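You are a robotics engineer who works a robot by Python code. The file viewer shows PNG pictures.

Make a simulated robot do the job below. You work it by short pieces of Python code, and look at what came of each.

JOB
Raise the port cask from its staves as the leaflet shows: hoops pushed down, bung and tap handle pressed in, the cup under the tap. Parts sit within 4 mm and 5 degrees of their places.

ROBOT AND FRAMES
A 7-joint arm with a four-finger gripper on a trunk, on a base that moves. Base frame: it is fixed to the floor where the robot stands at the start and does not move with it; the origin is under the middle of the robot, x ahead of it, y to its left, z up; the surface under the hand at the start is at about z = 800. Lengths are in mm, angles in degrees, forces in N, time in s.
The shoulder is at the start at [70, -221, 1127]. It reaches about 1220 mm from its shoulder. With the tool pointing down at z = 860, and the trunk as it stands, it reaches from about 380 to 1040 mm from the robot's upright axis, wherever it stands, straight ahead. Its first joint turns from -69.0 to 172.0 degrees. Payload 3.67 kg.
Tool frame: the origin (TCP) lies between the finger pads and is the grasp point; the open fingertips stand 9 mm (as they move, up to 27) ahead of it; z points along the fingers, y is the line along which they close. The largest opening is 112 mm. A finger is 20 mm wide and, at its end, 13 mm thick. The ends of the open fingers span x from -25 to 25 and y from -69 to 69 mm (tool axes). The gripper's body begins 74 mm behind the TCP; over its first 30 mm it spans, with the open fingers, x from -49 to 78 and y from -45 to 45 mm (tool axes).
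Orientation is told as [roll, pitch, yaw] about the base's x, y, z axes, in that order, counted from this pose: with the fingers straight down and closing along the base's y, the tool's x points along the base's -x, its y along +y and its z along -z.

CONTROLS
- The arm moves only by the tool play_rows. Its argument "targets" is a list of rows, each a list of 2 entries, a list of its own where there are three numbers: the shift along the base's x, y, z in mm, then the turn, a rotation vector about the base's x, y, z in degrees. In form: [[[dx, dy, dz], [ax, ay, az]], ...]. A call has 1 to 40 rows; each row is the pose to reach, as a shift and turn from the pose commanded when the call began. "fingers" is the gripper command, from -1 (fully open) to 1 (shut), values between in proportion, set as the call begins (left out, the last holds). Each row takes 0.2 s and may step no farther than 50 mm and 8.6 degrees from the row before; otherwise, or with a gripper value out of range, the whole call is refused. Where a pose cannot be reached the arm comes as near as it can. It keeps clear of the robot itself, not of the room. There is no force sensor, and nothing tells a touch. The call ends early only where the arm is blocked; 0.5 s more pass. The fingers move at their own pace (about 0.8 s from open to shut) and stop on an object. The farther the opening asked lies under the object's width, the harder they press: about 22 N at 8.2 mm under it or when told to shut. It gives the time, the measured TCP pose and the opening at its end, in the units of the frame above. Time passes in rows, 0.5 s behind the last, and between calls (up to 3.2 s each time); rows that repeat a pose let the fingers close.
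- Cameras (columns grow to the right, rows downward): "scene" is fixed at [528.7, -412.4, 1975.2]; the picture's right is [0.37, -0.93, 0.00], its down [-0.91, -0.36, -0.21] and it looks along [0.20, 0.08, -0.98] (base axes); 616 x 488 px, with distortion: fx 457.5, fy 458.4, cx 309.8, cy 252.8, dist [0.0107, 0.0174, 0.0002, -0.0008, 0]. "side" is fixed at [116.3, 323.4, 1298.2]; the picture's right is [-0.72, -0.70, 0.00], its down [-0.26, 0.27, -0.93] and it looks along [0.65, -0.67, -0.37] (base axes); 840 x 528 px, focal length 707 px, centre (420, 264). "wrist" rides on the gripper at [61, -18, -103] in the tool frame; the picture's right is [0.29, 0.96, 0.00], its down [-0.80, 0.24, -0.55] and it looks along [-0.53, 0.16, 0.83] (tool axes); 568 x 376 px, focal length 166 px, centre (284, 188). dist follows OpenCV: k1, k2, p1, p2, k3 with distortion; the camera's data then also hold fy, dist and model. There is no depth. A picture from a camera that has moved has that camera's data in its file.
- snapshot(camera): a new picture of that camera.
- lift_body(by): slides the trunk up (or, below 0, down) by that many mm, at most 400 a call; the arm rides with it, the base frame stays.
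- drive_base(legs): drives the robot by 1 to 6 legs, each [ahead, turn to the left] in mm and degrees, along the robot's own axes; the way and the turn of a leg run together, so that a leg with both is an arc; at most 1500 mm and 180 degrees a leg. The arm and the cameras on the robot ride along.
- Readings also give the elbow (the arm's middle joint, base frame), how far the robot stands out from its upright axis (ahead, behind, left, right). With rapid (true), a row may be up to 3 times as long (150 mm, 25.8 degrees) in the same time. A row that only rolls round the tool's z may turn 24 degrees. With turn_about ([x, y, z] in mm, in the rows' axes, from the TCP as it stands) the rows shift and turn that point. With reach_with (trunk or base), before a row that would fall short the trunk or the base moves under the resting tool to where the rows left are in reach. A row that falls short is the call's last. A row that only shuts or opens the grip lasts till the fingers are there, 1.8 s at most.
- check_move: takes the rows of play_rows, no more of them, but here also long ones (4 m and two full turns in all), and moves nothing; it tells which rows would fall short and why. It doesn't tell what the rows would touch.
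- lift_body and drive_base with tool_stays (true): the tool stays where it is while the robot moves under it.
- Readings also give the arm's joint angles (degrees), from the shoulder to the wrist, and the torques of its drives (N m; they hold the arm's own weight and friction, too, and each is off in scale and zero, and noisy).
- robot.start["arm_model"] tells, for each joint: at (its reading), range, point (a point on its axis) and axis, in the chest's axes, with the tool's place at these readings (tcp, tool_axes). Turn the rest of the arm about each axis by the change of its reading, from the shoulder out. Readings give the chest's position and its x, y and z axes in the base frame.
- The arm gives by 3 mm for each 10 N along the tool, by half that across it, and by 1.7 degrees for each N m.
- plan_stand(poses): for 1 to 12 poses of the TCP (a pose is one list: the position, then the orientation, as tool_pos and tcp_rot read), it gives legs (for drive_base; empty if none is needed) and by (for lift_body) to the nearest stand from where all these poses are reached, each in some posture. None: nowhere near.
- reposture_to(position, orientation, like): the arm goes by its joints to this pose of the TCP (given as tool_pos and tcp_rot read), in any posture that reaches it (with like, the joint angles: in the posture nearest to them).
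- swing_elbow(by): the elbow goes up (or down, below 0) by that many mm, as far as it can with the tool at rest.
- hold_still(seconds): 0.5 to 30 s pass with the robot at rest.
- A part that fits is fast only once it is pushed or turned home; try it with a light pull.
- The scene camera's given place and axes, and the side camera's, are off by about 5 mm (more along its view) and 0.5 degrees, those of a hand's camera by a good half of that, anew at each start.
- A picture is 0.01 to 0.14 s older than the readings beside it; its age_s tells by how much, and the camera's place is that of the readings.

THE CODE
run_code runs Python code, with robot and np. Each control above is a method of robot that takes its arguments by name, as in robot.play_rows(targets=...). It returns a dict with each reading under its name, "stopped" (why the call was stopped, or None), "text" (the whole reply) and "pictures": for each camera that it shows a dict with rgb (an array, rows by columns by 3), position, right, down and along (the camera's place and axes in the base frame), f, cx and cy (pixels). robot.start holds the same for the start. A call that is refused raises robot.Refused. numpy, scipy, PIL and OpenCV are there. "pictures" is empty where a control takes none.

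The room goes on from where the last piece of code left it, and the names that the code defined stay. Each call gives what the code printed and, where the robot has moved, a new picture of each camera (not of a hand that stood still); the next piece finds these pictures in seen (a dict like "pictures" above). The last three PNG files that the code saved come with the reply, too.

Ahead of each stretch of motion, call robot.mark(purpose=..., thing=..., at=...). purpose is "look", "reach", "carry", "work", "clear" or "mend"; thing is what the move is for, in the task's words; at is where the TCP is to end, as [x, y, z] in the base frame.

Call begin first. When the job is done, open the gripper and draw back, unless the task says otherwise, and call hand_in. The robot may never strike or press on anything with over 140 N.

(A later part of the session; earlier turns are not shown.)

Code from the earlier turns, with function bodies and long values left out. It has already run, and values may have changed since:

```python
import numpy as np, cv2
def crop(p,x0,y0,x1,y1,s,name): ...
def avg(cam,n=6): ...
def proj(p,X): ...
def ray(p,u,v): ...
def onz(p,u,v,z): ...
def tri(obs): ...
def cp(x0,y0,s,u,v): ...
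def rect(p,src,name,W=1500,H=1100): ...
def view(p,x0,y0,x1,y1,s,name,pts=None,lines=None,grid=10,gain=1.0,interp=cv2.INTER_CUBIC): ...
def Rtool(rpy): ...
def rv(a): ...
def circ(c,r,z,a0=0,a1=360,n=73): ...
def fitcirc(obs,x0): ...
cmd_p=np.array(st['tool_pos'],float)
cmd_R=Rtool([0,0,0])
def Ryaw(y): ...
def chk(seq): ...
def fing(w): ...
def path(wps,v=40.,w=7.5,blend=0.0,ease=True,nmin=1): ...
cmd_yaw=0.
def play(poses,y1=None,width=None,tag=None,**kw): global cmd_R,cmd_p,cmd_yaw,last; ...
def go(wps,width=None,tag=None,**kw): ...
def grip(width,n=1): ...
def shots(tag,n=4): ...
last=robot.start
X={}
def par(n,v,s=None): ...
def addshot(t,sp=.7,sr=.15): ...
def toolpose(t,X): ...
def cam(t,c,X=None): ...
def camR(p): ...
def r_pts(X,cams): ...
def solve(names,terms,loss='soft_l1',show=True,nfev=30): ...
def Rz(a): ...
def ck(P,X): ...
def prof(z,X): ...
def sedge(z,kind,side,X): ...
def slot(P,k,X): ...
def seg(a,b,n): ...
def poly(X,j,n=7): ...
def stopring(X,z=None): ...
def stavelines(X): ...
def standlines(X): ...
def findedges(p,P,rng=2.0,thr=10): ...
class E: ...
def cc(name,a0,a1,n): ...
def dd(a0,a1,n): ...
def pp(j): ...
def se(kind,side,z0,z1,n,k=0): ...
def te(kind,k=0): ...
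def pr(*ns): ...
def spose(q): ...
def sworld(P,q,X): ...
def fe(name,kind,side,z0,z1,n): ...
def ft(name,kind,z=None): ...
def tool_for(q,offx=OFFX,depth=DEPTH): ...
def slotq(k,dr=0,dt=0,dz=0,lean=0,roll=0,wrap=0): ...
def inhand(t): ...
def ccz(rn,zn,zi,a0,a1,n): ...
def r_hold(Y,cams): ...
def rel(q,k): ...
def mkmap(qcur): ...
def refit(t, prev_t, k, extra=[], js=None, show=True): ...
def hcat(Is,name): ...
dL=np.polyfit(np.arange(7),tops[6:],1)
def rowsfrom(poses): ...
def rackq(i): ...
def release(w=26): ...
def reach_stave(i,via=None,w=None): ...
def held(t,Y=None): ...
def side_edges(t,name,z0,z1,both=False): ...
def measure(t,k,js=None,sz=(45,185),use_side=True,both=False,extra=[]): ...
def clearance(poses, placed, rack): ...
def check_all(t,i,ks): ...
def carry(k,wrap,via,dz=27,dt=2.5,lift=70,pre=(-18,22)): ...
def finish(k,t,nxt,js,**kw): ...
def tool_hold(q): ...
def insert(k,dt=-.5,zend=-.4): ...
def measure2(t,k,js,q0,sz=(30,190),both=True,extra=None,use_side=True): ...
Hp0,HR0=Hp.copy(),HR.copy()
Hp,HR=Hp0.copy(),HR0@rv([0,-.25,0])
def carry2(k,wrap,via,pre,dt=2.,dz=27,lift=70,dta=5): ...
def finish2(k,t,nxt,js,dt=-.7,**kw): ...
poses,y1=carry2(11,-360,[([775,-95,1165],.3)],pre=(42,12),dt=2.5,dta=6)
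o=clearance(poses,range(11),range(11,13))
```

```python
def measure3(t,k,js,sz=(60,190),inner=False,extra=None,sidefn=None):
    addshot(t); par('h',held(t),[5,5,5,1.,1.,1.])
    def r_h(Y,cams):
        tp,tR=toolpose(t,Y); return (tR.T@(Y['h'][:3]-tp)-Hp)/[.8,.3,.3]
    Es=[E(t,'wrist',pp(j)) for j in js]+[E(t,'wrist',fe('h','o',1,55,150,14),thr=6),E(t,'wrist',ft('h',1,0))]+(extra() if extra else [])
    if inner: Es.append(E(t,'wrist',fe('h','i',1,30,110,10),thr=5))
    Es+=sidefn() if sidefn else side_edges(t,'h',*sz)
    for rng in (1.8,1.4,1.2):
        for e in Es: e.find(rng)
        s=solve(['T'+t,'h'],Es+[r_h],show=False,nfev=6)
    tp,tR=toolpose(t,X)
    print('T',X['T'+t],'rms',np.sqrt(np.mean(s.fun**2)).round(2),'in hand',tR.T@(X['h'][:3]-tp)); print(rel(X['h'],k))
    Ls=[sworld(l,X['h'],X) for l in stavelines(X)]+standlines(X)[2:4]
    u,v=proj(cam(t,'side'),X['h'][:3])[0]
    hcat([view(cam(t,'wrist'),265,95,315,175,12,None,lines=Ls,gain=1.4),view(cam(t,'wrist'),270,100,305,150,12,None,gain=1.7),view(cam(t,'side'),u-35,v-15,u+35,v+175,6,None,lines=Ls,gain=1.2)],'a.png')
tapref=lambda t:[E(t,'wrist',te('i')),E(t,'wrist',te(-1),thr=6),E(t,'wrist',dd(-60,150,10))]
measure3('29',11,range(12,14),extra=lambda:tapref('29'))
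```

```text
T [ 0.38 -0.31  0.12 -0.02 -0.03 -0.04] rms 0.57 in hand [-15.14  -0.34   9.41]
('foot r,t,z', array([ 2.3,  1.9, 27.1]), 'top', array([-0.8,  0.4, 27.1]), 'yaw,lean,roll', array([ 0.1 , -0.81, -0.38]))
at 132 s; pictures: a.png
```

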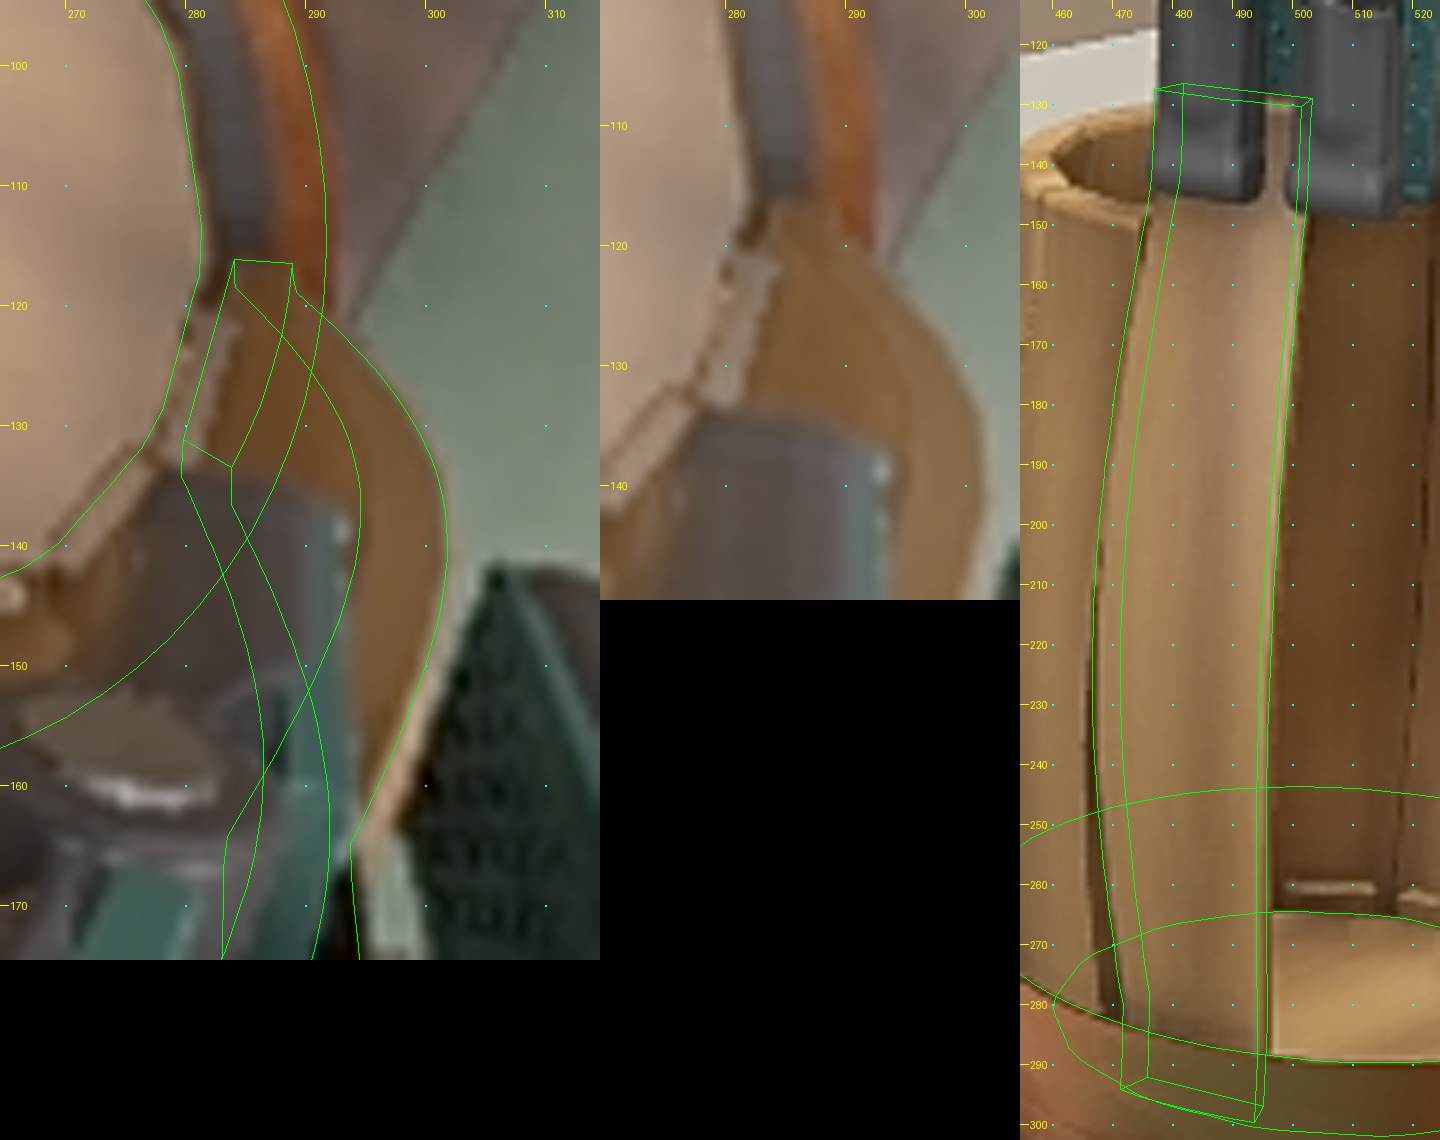

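```python
def finish3(k,t,nxt,js,dt=-.7,**kw):
    insert(k,dt)
    shots(t); measure3(t,k,js,extra=lambda:tapref(t))
    _,f,_,tp_,_,a=rel(X['h'],k)
    assert abs(last['tool_pos'][2]-1112)<2.3 and abs(f[0])<2.5 and abs(f[1])<3, 'not seated'
    release(28); reach_stave(nxt,**kw); check_all(t+'r',nxt,range(k+1))
dL[1][0]+=.5
finish3(11,'30',11,range(12,14))
```

```text
from [ 2.3  1.9 27.1]
t=133.6 cmd [ 626.1 -334.  1111.7] err [-1.9 -0.1  0.1] rot err [ 0.04  0.3  -0.08] w 10.4 j [165.1, 30.3, 8.9, 114.8, -37.6, -59.0, 10.6]
T [ 0.43 -0.63  0.27  0.13  0.04 -0.01] rms 0.64 in hand [-14.95  -0.38   9.47]
('foot r,t,z', array([ 0.5, -0.4,  0. ]), 'top', array([-0.6, -0.7,  0. ]), 'yaw,lean,roll', array([ 0.22, -0.29, -0.08]))
t=134.1 cmd [ 626.1 -334.  1111.7] err [-2.1  0.4 -0.2] rot err [ 0.04  0.3  -0.08] w 27.4 j [165.1, 30.3, 8.9, 114.9, -37.5, -58.9, 10.6]
t=137.6 cmd [ 884.6   -8.8 1039.1] err [-0.9 -1.3  1. ] rot err [ 0.31 -0.08  0.1 ] w 27.4 j [131.1, -0.1, 26.2, 72.2, -22.4, -63.8, 24.6]
at 138 s; pictures: scene, wrist, side, a.png, b.png
```

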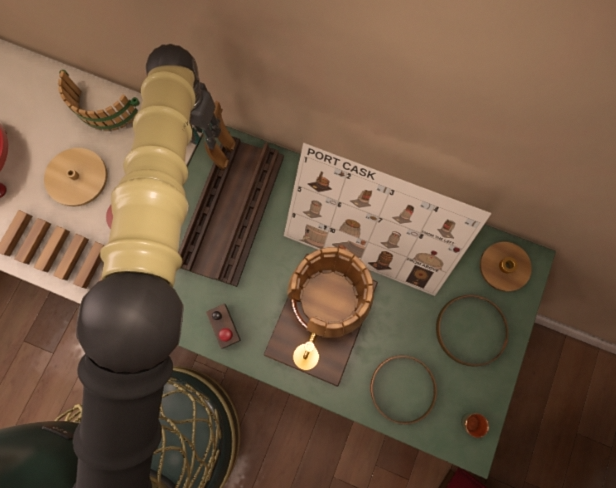

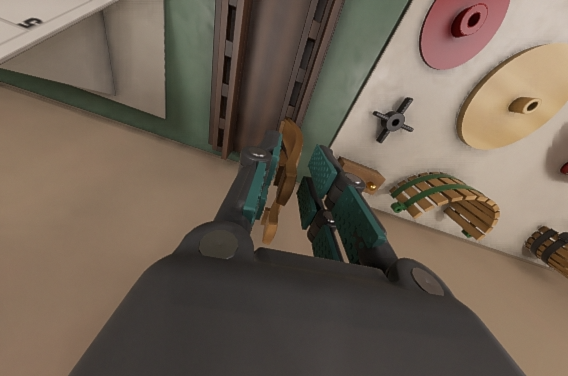

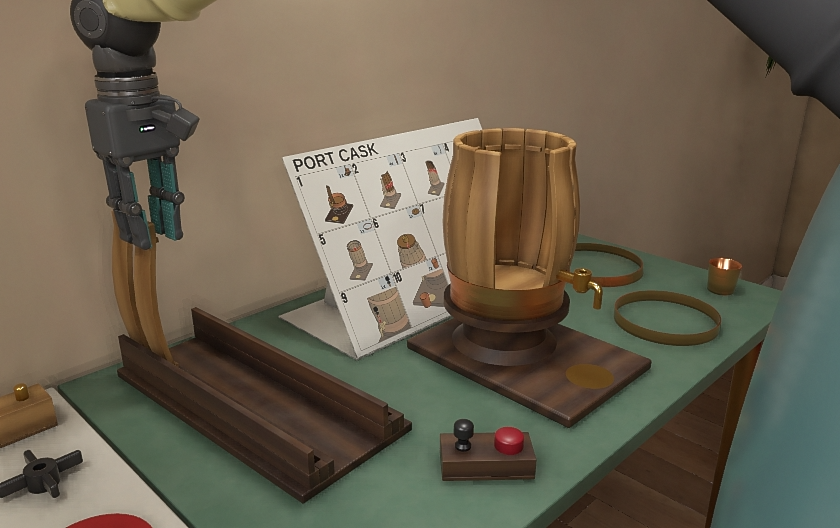

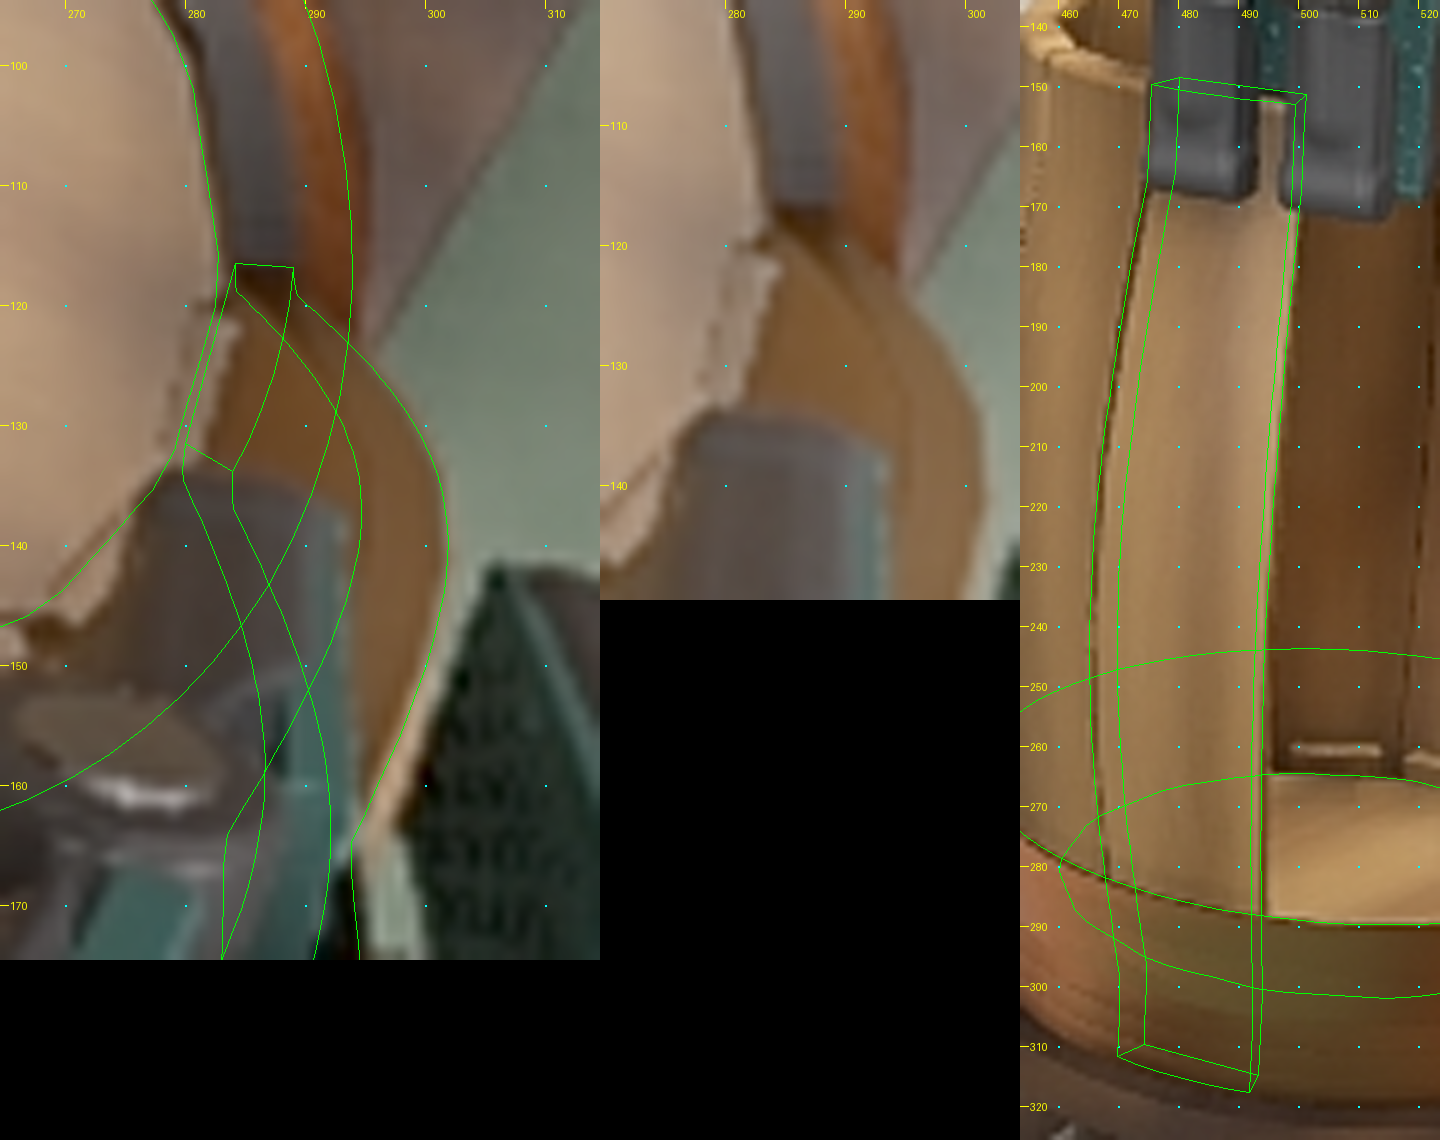

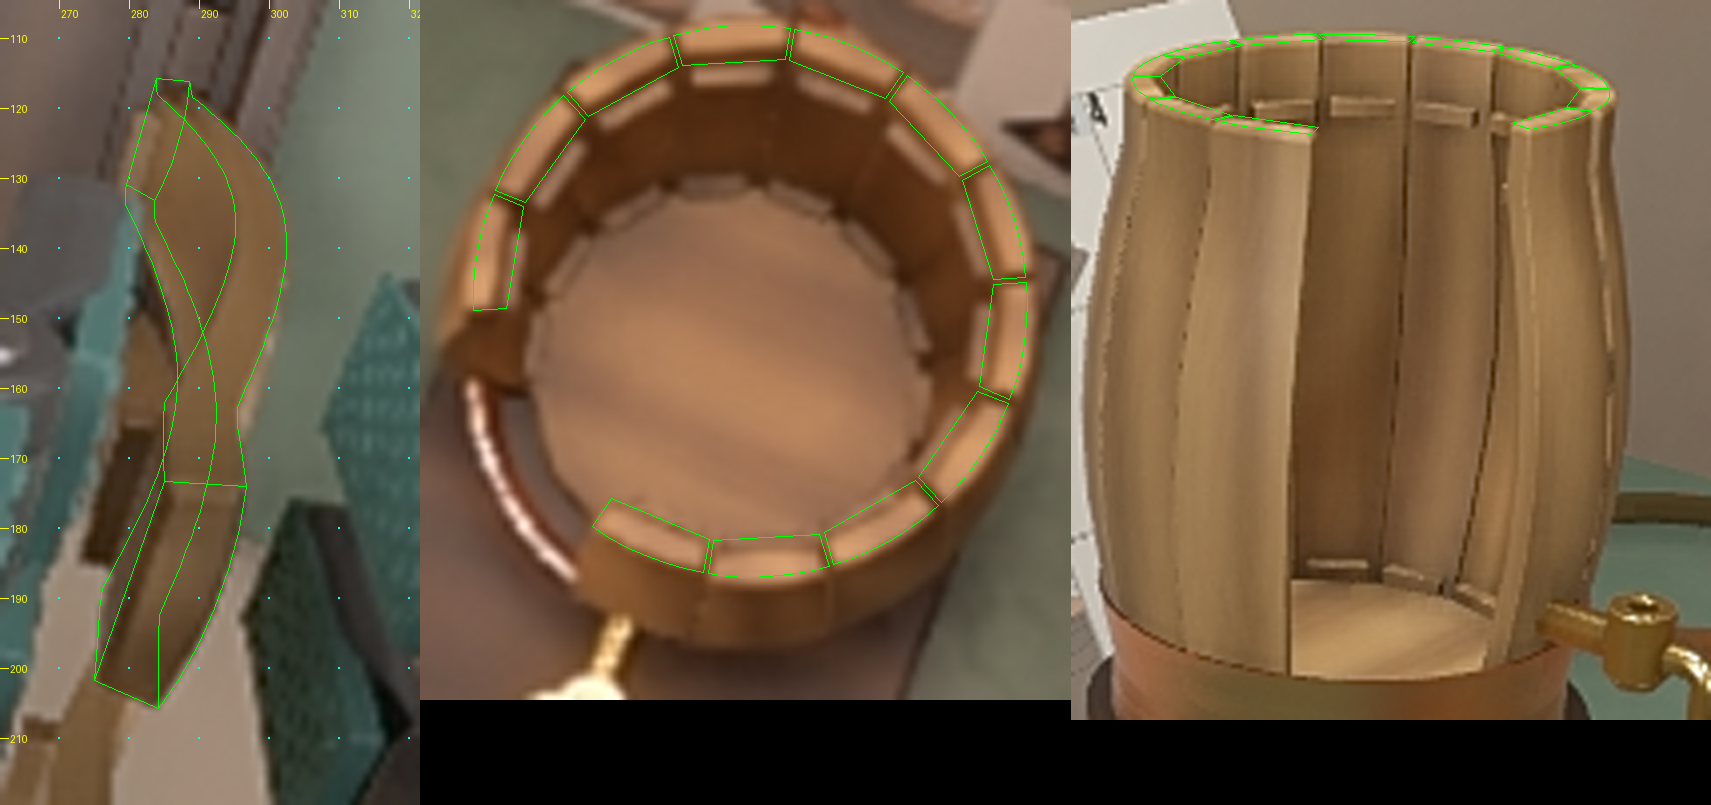

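```python
play([(cmd_p+[1.5,0,0],cmd_R.copy())]*2,None,0)
HR=HR0@rv([0,-.7,0])
poses,y1=carry2(12,-360,[([800,-85,1165],.2),([640,-230,1178],.75)],pre=(40,8),dt=2.,dta=6)
o=clearance(poses,range(12),range(12,13)); assert o[:-10].min()>4 and o.min()>1.5
play(poses,y1)
shots('31'); measure3('31',12,[13],extra=lambda:tapref('31'))
view(cam('31','wrist'),190,20,330,180,9,'b.png',lines=[slot(stopring(X),k,X) for k in range(1)]+[slot(l,0,X) for l in stavelines(X)[:4]],gain=1.2,grid=20)
```

```text
t=138.1 cmd [ 886.1   -8.8 1039.1] err [-1.1 -1.  -0.2] rot err [0.3  0.02 0.1 ] w 10.4 j [130.9, -0.2, 26.2, 71.8, -22.3, -64.1, 24.5]
staves [143 128 113  99  85  73  60  48  37  29  23  23  14  10   8   6   6   4   4   3   3   2   2   2] 
rim [149 134 120 106  93  81  68  57  47  40  35  31  23  21  20  19  17  16  11   8   8   6   4   4] rack min 13.0 leaflet min 121.0
t=142.8 cmd [ 600.4 -354.8 1139.2] err [-2.8 -0.1 -0.5] rot err [-0.04 -0.03  0.11] w 10.4 j [156.3, 57.5, 36.3, 116.1, -59.6, -84.4, 3.0]
T [-0.35 -0.74  0.04 -0.03  0.07  0.04] rms 0.62 in hand [-11.87  -0.27   9.3 ]
('foot r,t,z', array([ 0.2,  4.5, 26.4]), 'top', array([-0.8,  5. , 26.4]), 'yaw,lean,roll', array([ 0.79, -0.25,  0.11]))
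at 143 s; pictures: scene, wrist, side, a.png, b.png
```

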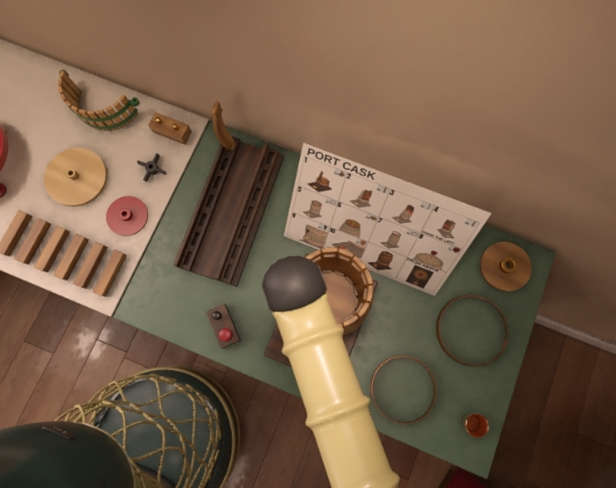

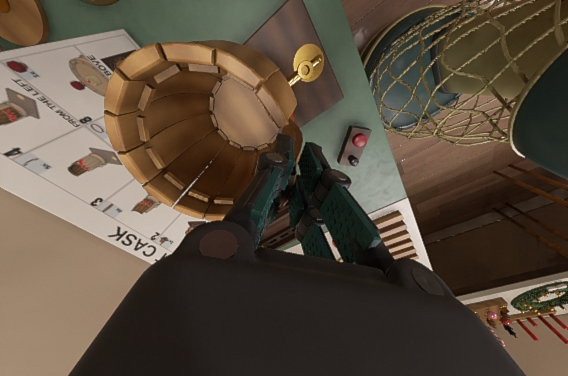

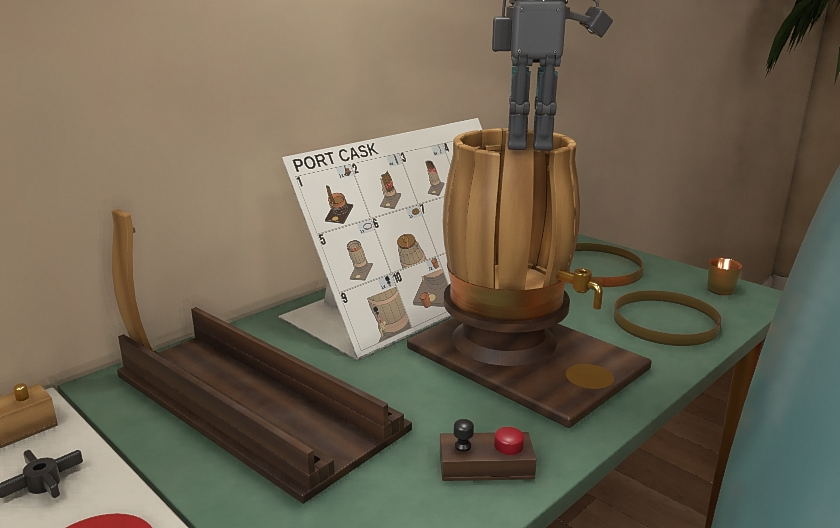

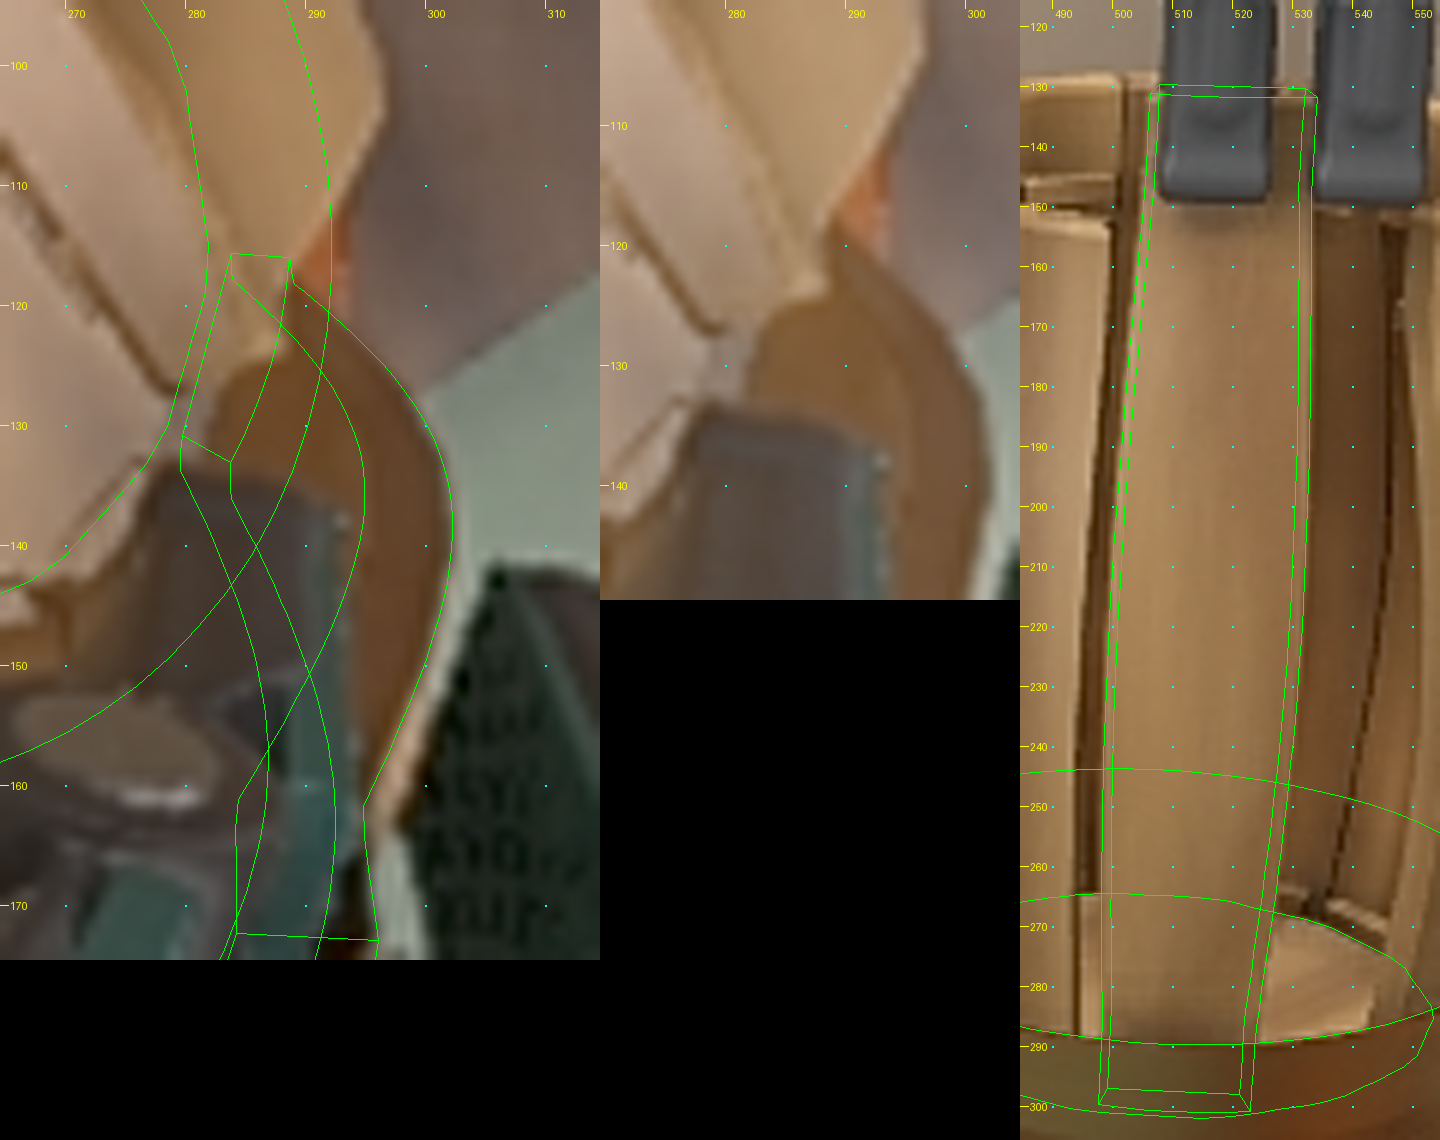

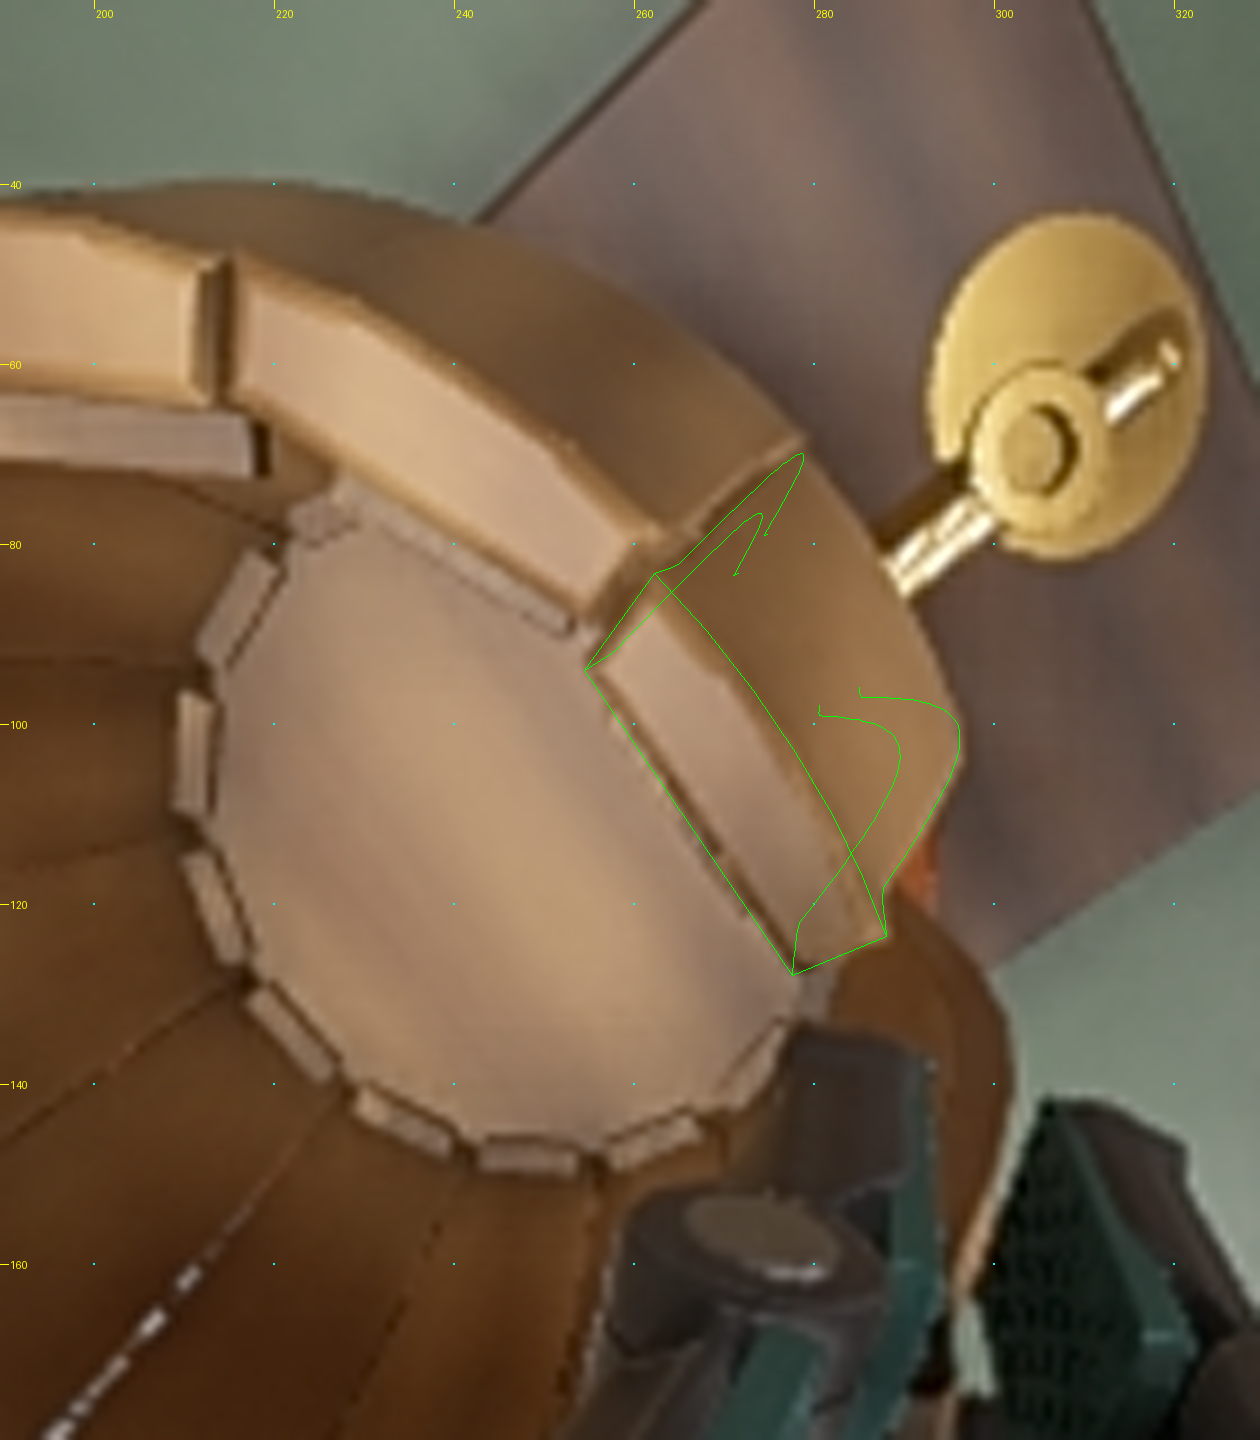

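```python
M=mkmap(X['h']); k=12
ps=[M(slotq(k,.2,1.2,25)),M(slotq(k,.2,0,20)),M(slotq(k,.1,-.4,14)),M(slotq(k,0,-.7,7,.1)),M(slotq(k,0,-.8,2,.1)),M(slotq(k,0,-.8,-.8,.1))]
play([(a,b[1]) for a,b in ps],ps[-1][1][0])
tapref=lambda t:[E(t,'wrist',te(-1),thr=6),E(t,'wrist',se('o',-1,110,190,8)),E(t,'wrist',dd(100,300,14))]
shots('32'); measure3('32',12,[],extra=lambda:tapref('32'))
view(cam('32','side'),470,110,600,310,7,'b.png',gain=1.2,grid=20)
```

```text
t=144.1 cmd [ 604.1 -350.1 1112. ] err [-2.5 -1.   1.4] rot err [ 0.17  0.11 -0.  ] w 10.8 j [154.9, 56.9, 35.1, 117.1, -60.9, -81.6, 4.6]
T [ 0.8  -0.28  0.37  0.03  0.09  0.03] rms 0.58 in hand [-11.15  -0.17   9.28]
('foot r,t,z', array([-1.6, -0.6,  0.4]), 'top', array([-0.1, -1.4,  0.4]), 'yaw,lean,roll', array([-1.02,  0.41, -0.2 ]))
at 144 s; pictures: scene, wrist, side, a.png, b.png
```

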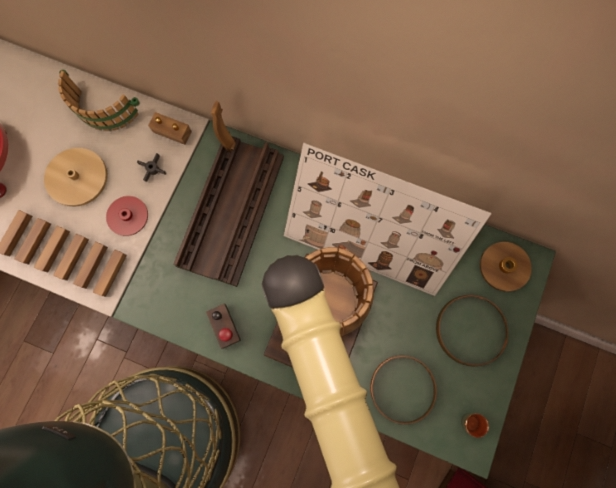

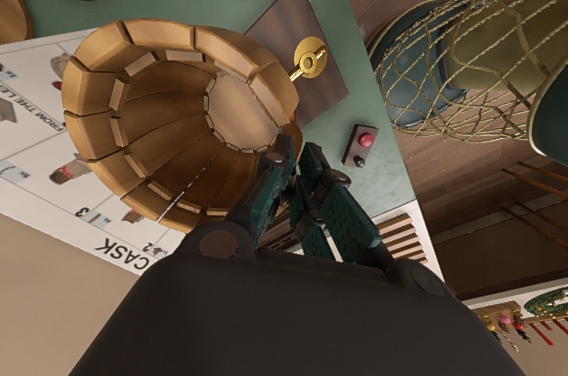

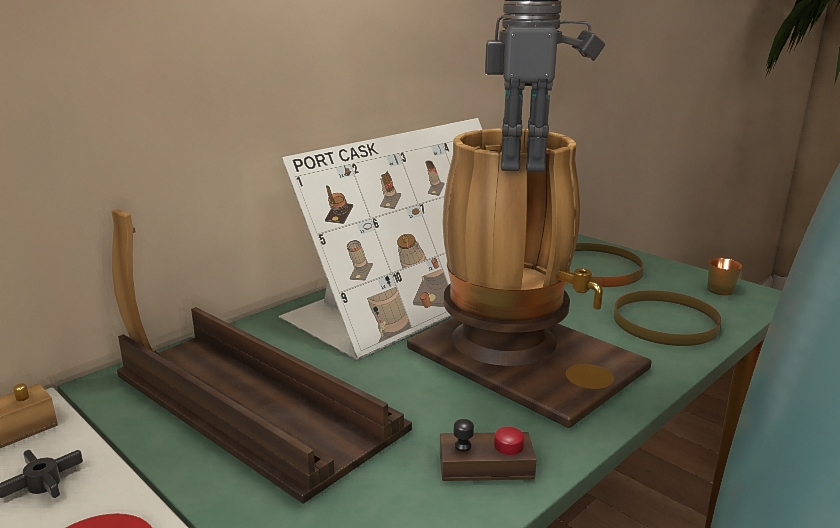

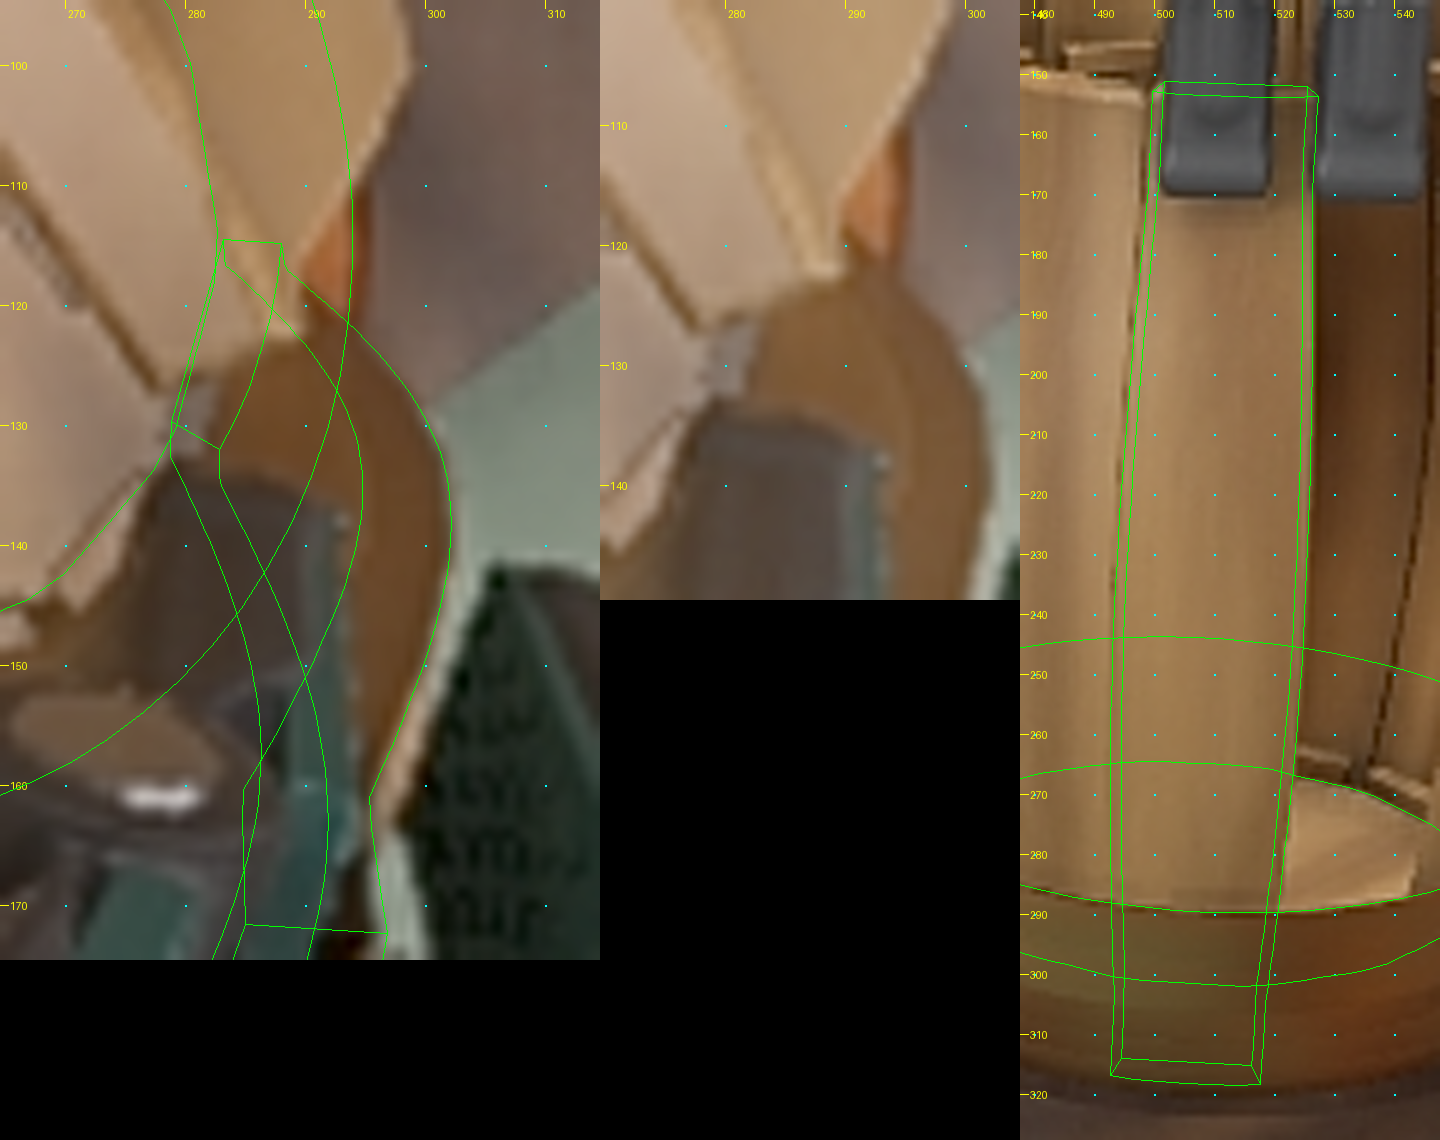

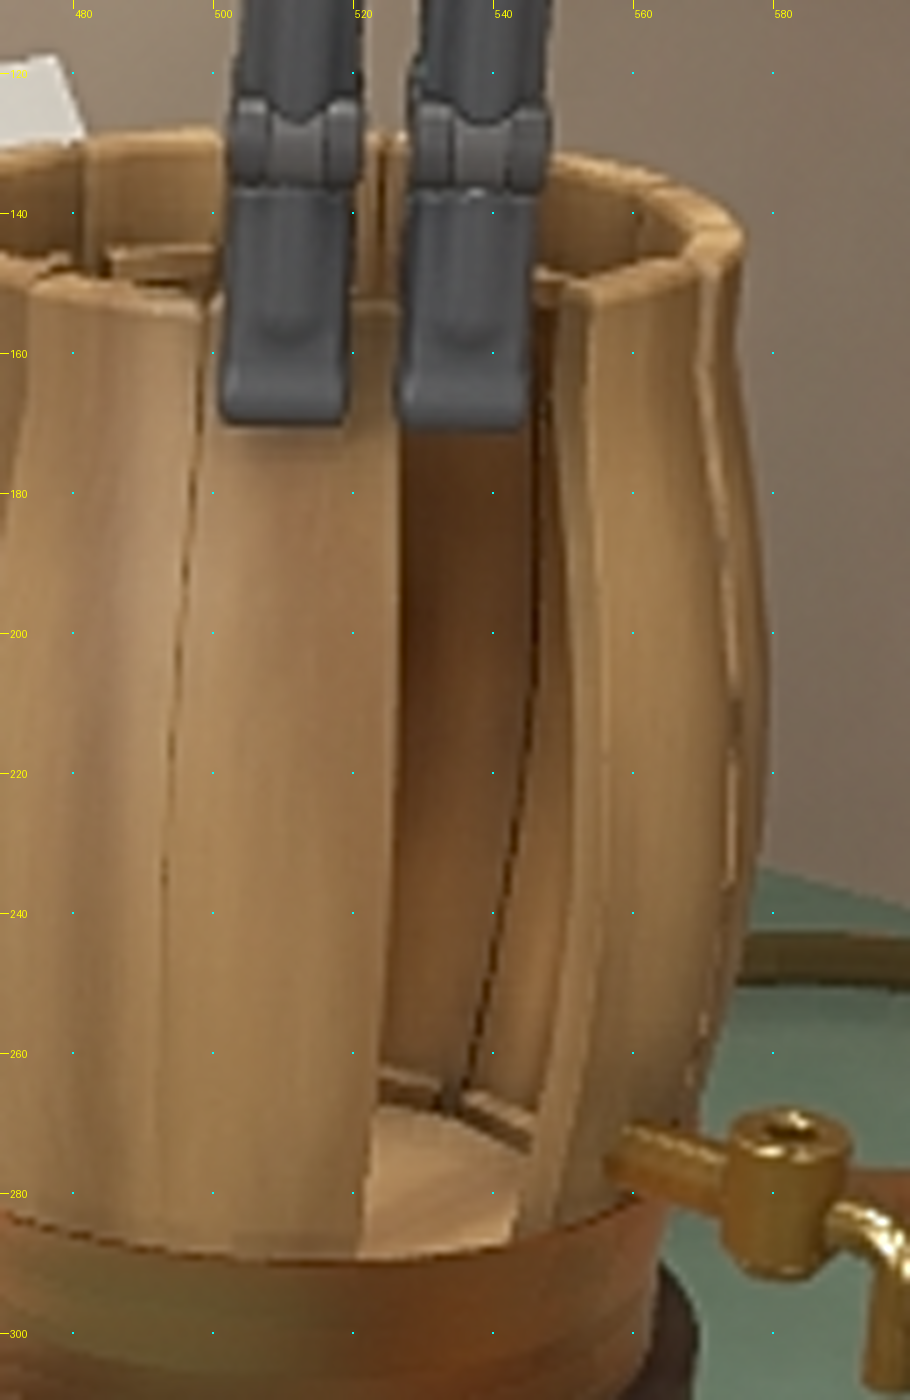

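```python
release(26)
gp,go_=tool_for(rackq(12),offx=0,depth=11.); gp=gp+[.6,.4,0]; print(gp)
print('far side of the hand at x',gp[0]+52)
```

```text
t=144.7 cmd [ 604.1 -350.1 1112. ] err [-3.1  0.   0.7] rot err [ 0.17  0.11 -0.1 ] w 25.6 j [154.9, 57.0, 35.0, 117.0, -60.9, -81.6, 4.6]
[ 951.05   -4.6  1043.6 ]
far side of the hand at x 1003.0460845825598
at 145 s; pictures: scene, wrist, side
```

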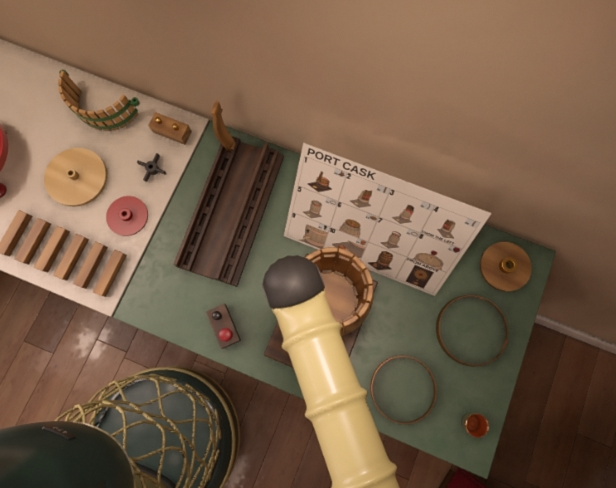

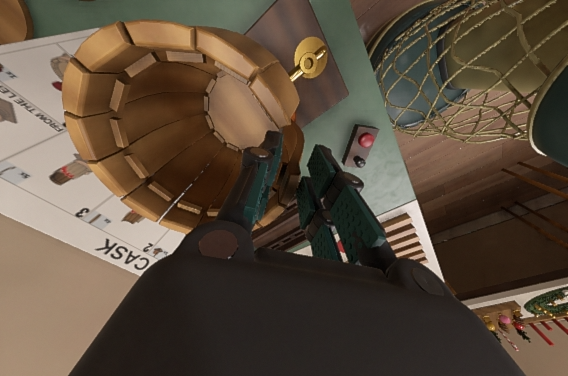

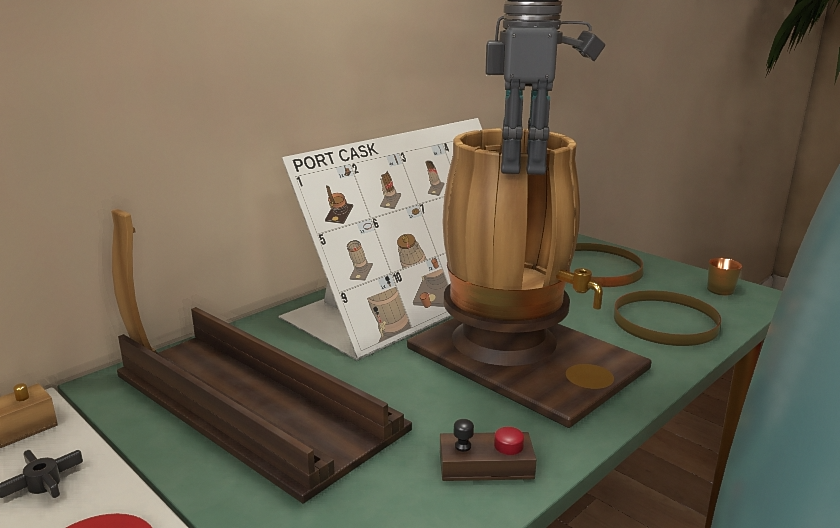

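```python
gp,go_=tool_for(rackq(12),depth=11.5); gp=gp+[.4,.6,0]
robot.mark(purpose='reach',thing='last stave',at=list(map(float,gp)))
a=cmd_p+[0,0,42]; mid=a*.25+gp*.75; mid[2]=1140
poses,y1=path([(a,(cmd_yaw,cmd_R)),(mid,go_[0]+.18*(cmd_yaw-go_[0])),(gp+[0,0,45],go_),(gp,go_)],blend=.5,v=40,w=7.9)
print(robot.check_move(targets=rowsfrom(poses))['text'])
play(poses,y1); check_all('32r',12,range(13))
par('n12',slotq(12),[2,2,.5,1.5,1,1])
En=[E('32r','side',fe('n12','o',1,55,215,20)),E('32r','side',ft('n12','i')),E('32r','scene',ft('n12','o'),.5,5),E('32r','scene',ft('n12','i'),.5,5)]
for rng in (1.8,1.2):
    for e in En: e.find(rng)
    solve(['n12'],En,show=False)
print(rel(X['n12'],12))
view(cam('32r','side'),500,135,590,300,8,'a.png',lines=[slot(l,13,X) for l in stavelines(X)],gain=1.2)
```

```text
every row is in reach
t=148.6 cmd [ 938.4   -5.2 1043.1] err [-2.1 -0.6  1.9] rot err [ 0.19  0.11 -0.1 ] w 25.6 j [119.7, 6.0, 44.5, 59.8, -42.5, -75.5, 31.2]
('foot r,t,z', array([ 1.3, -0.7,  0.1]), 'top', array([ 1.3, -0.5,  0.1]), 'yaw,lean,roll', array([-0.52, -0.02,  0.04]))
at 149 s; pictures: scene, wrist, side, b.png, a.png
```

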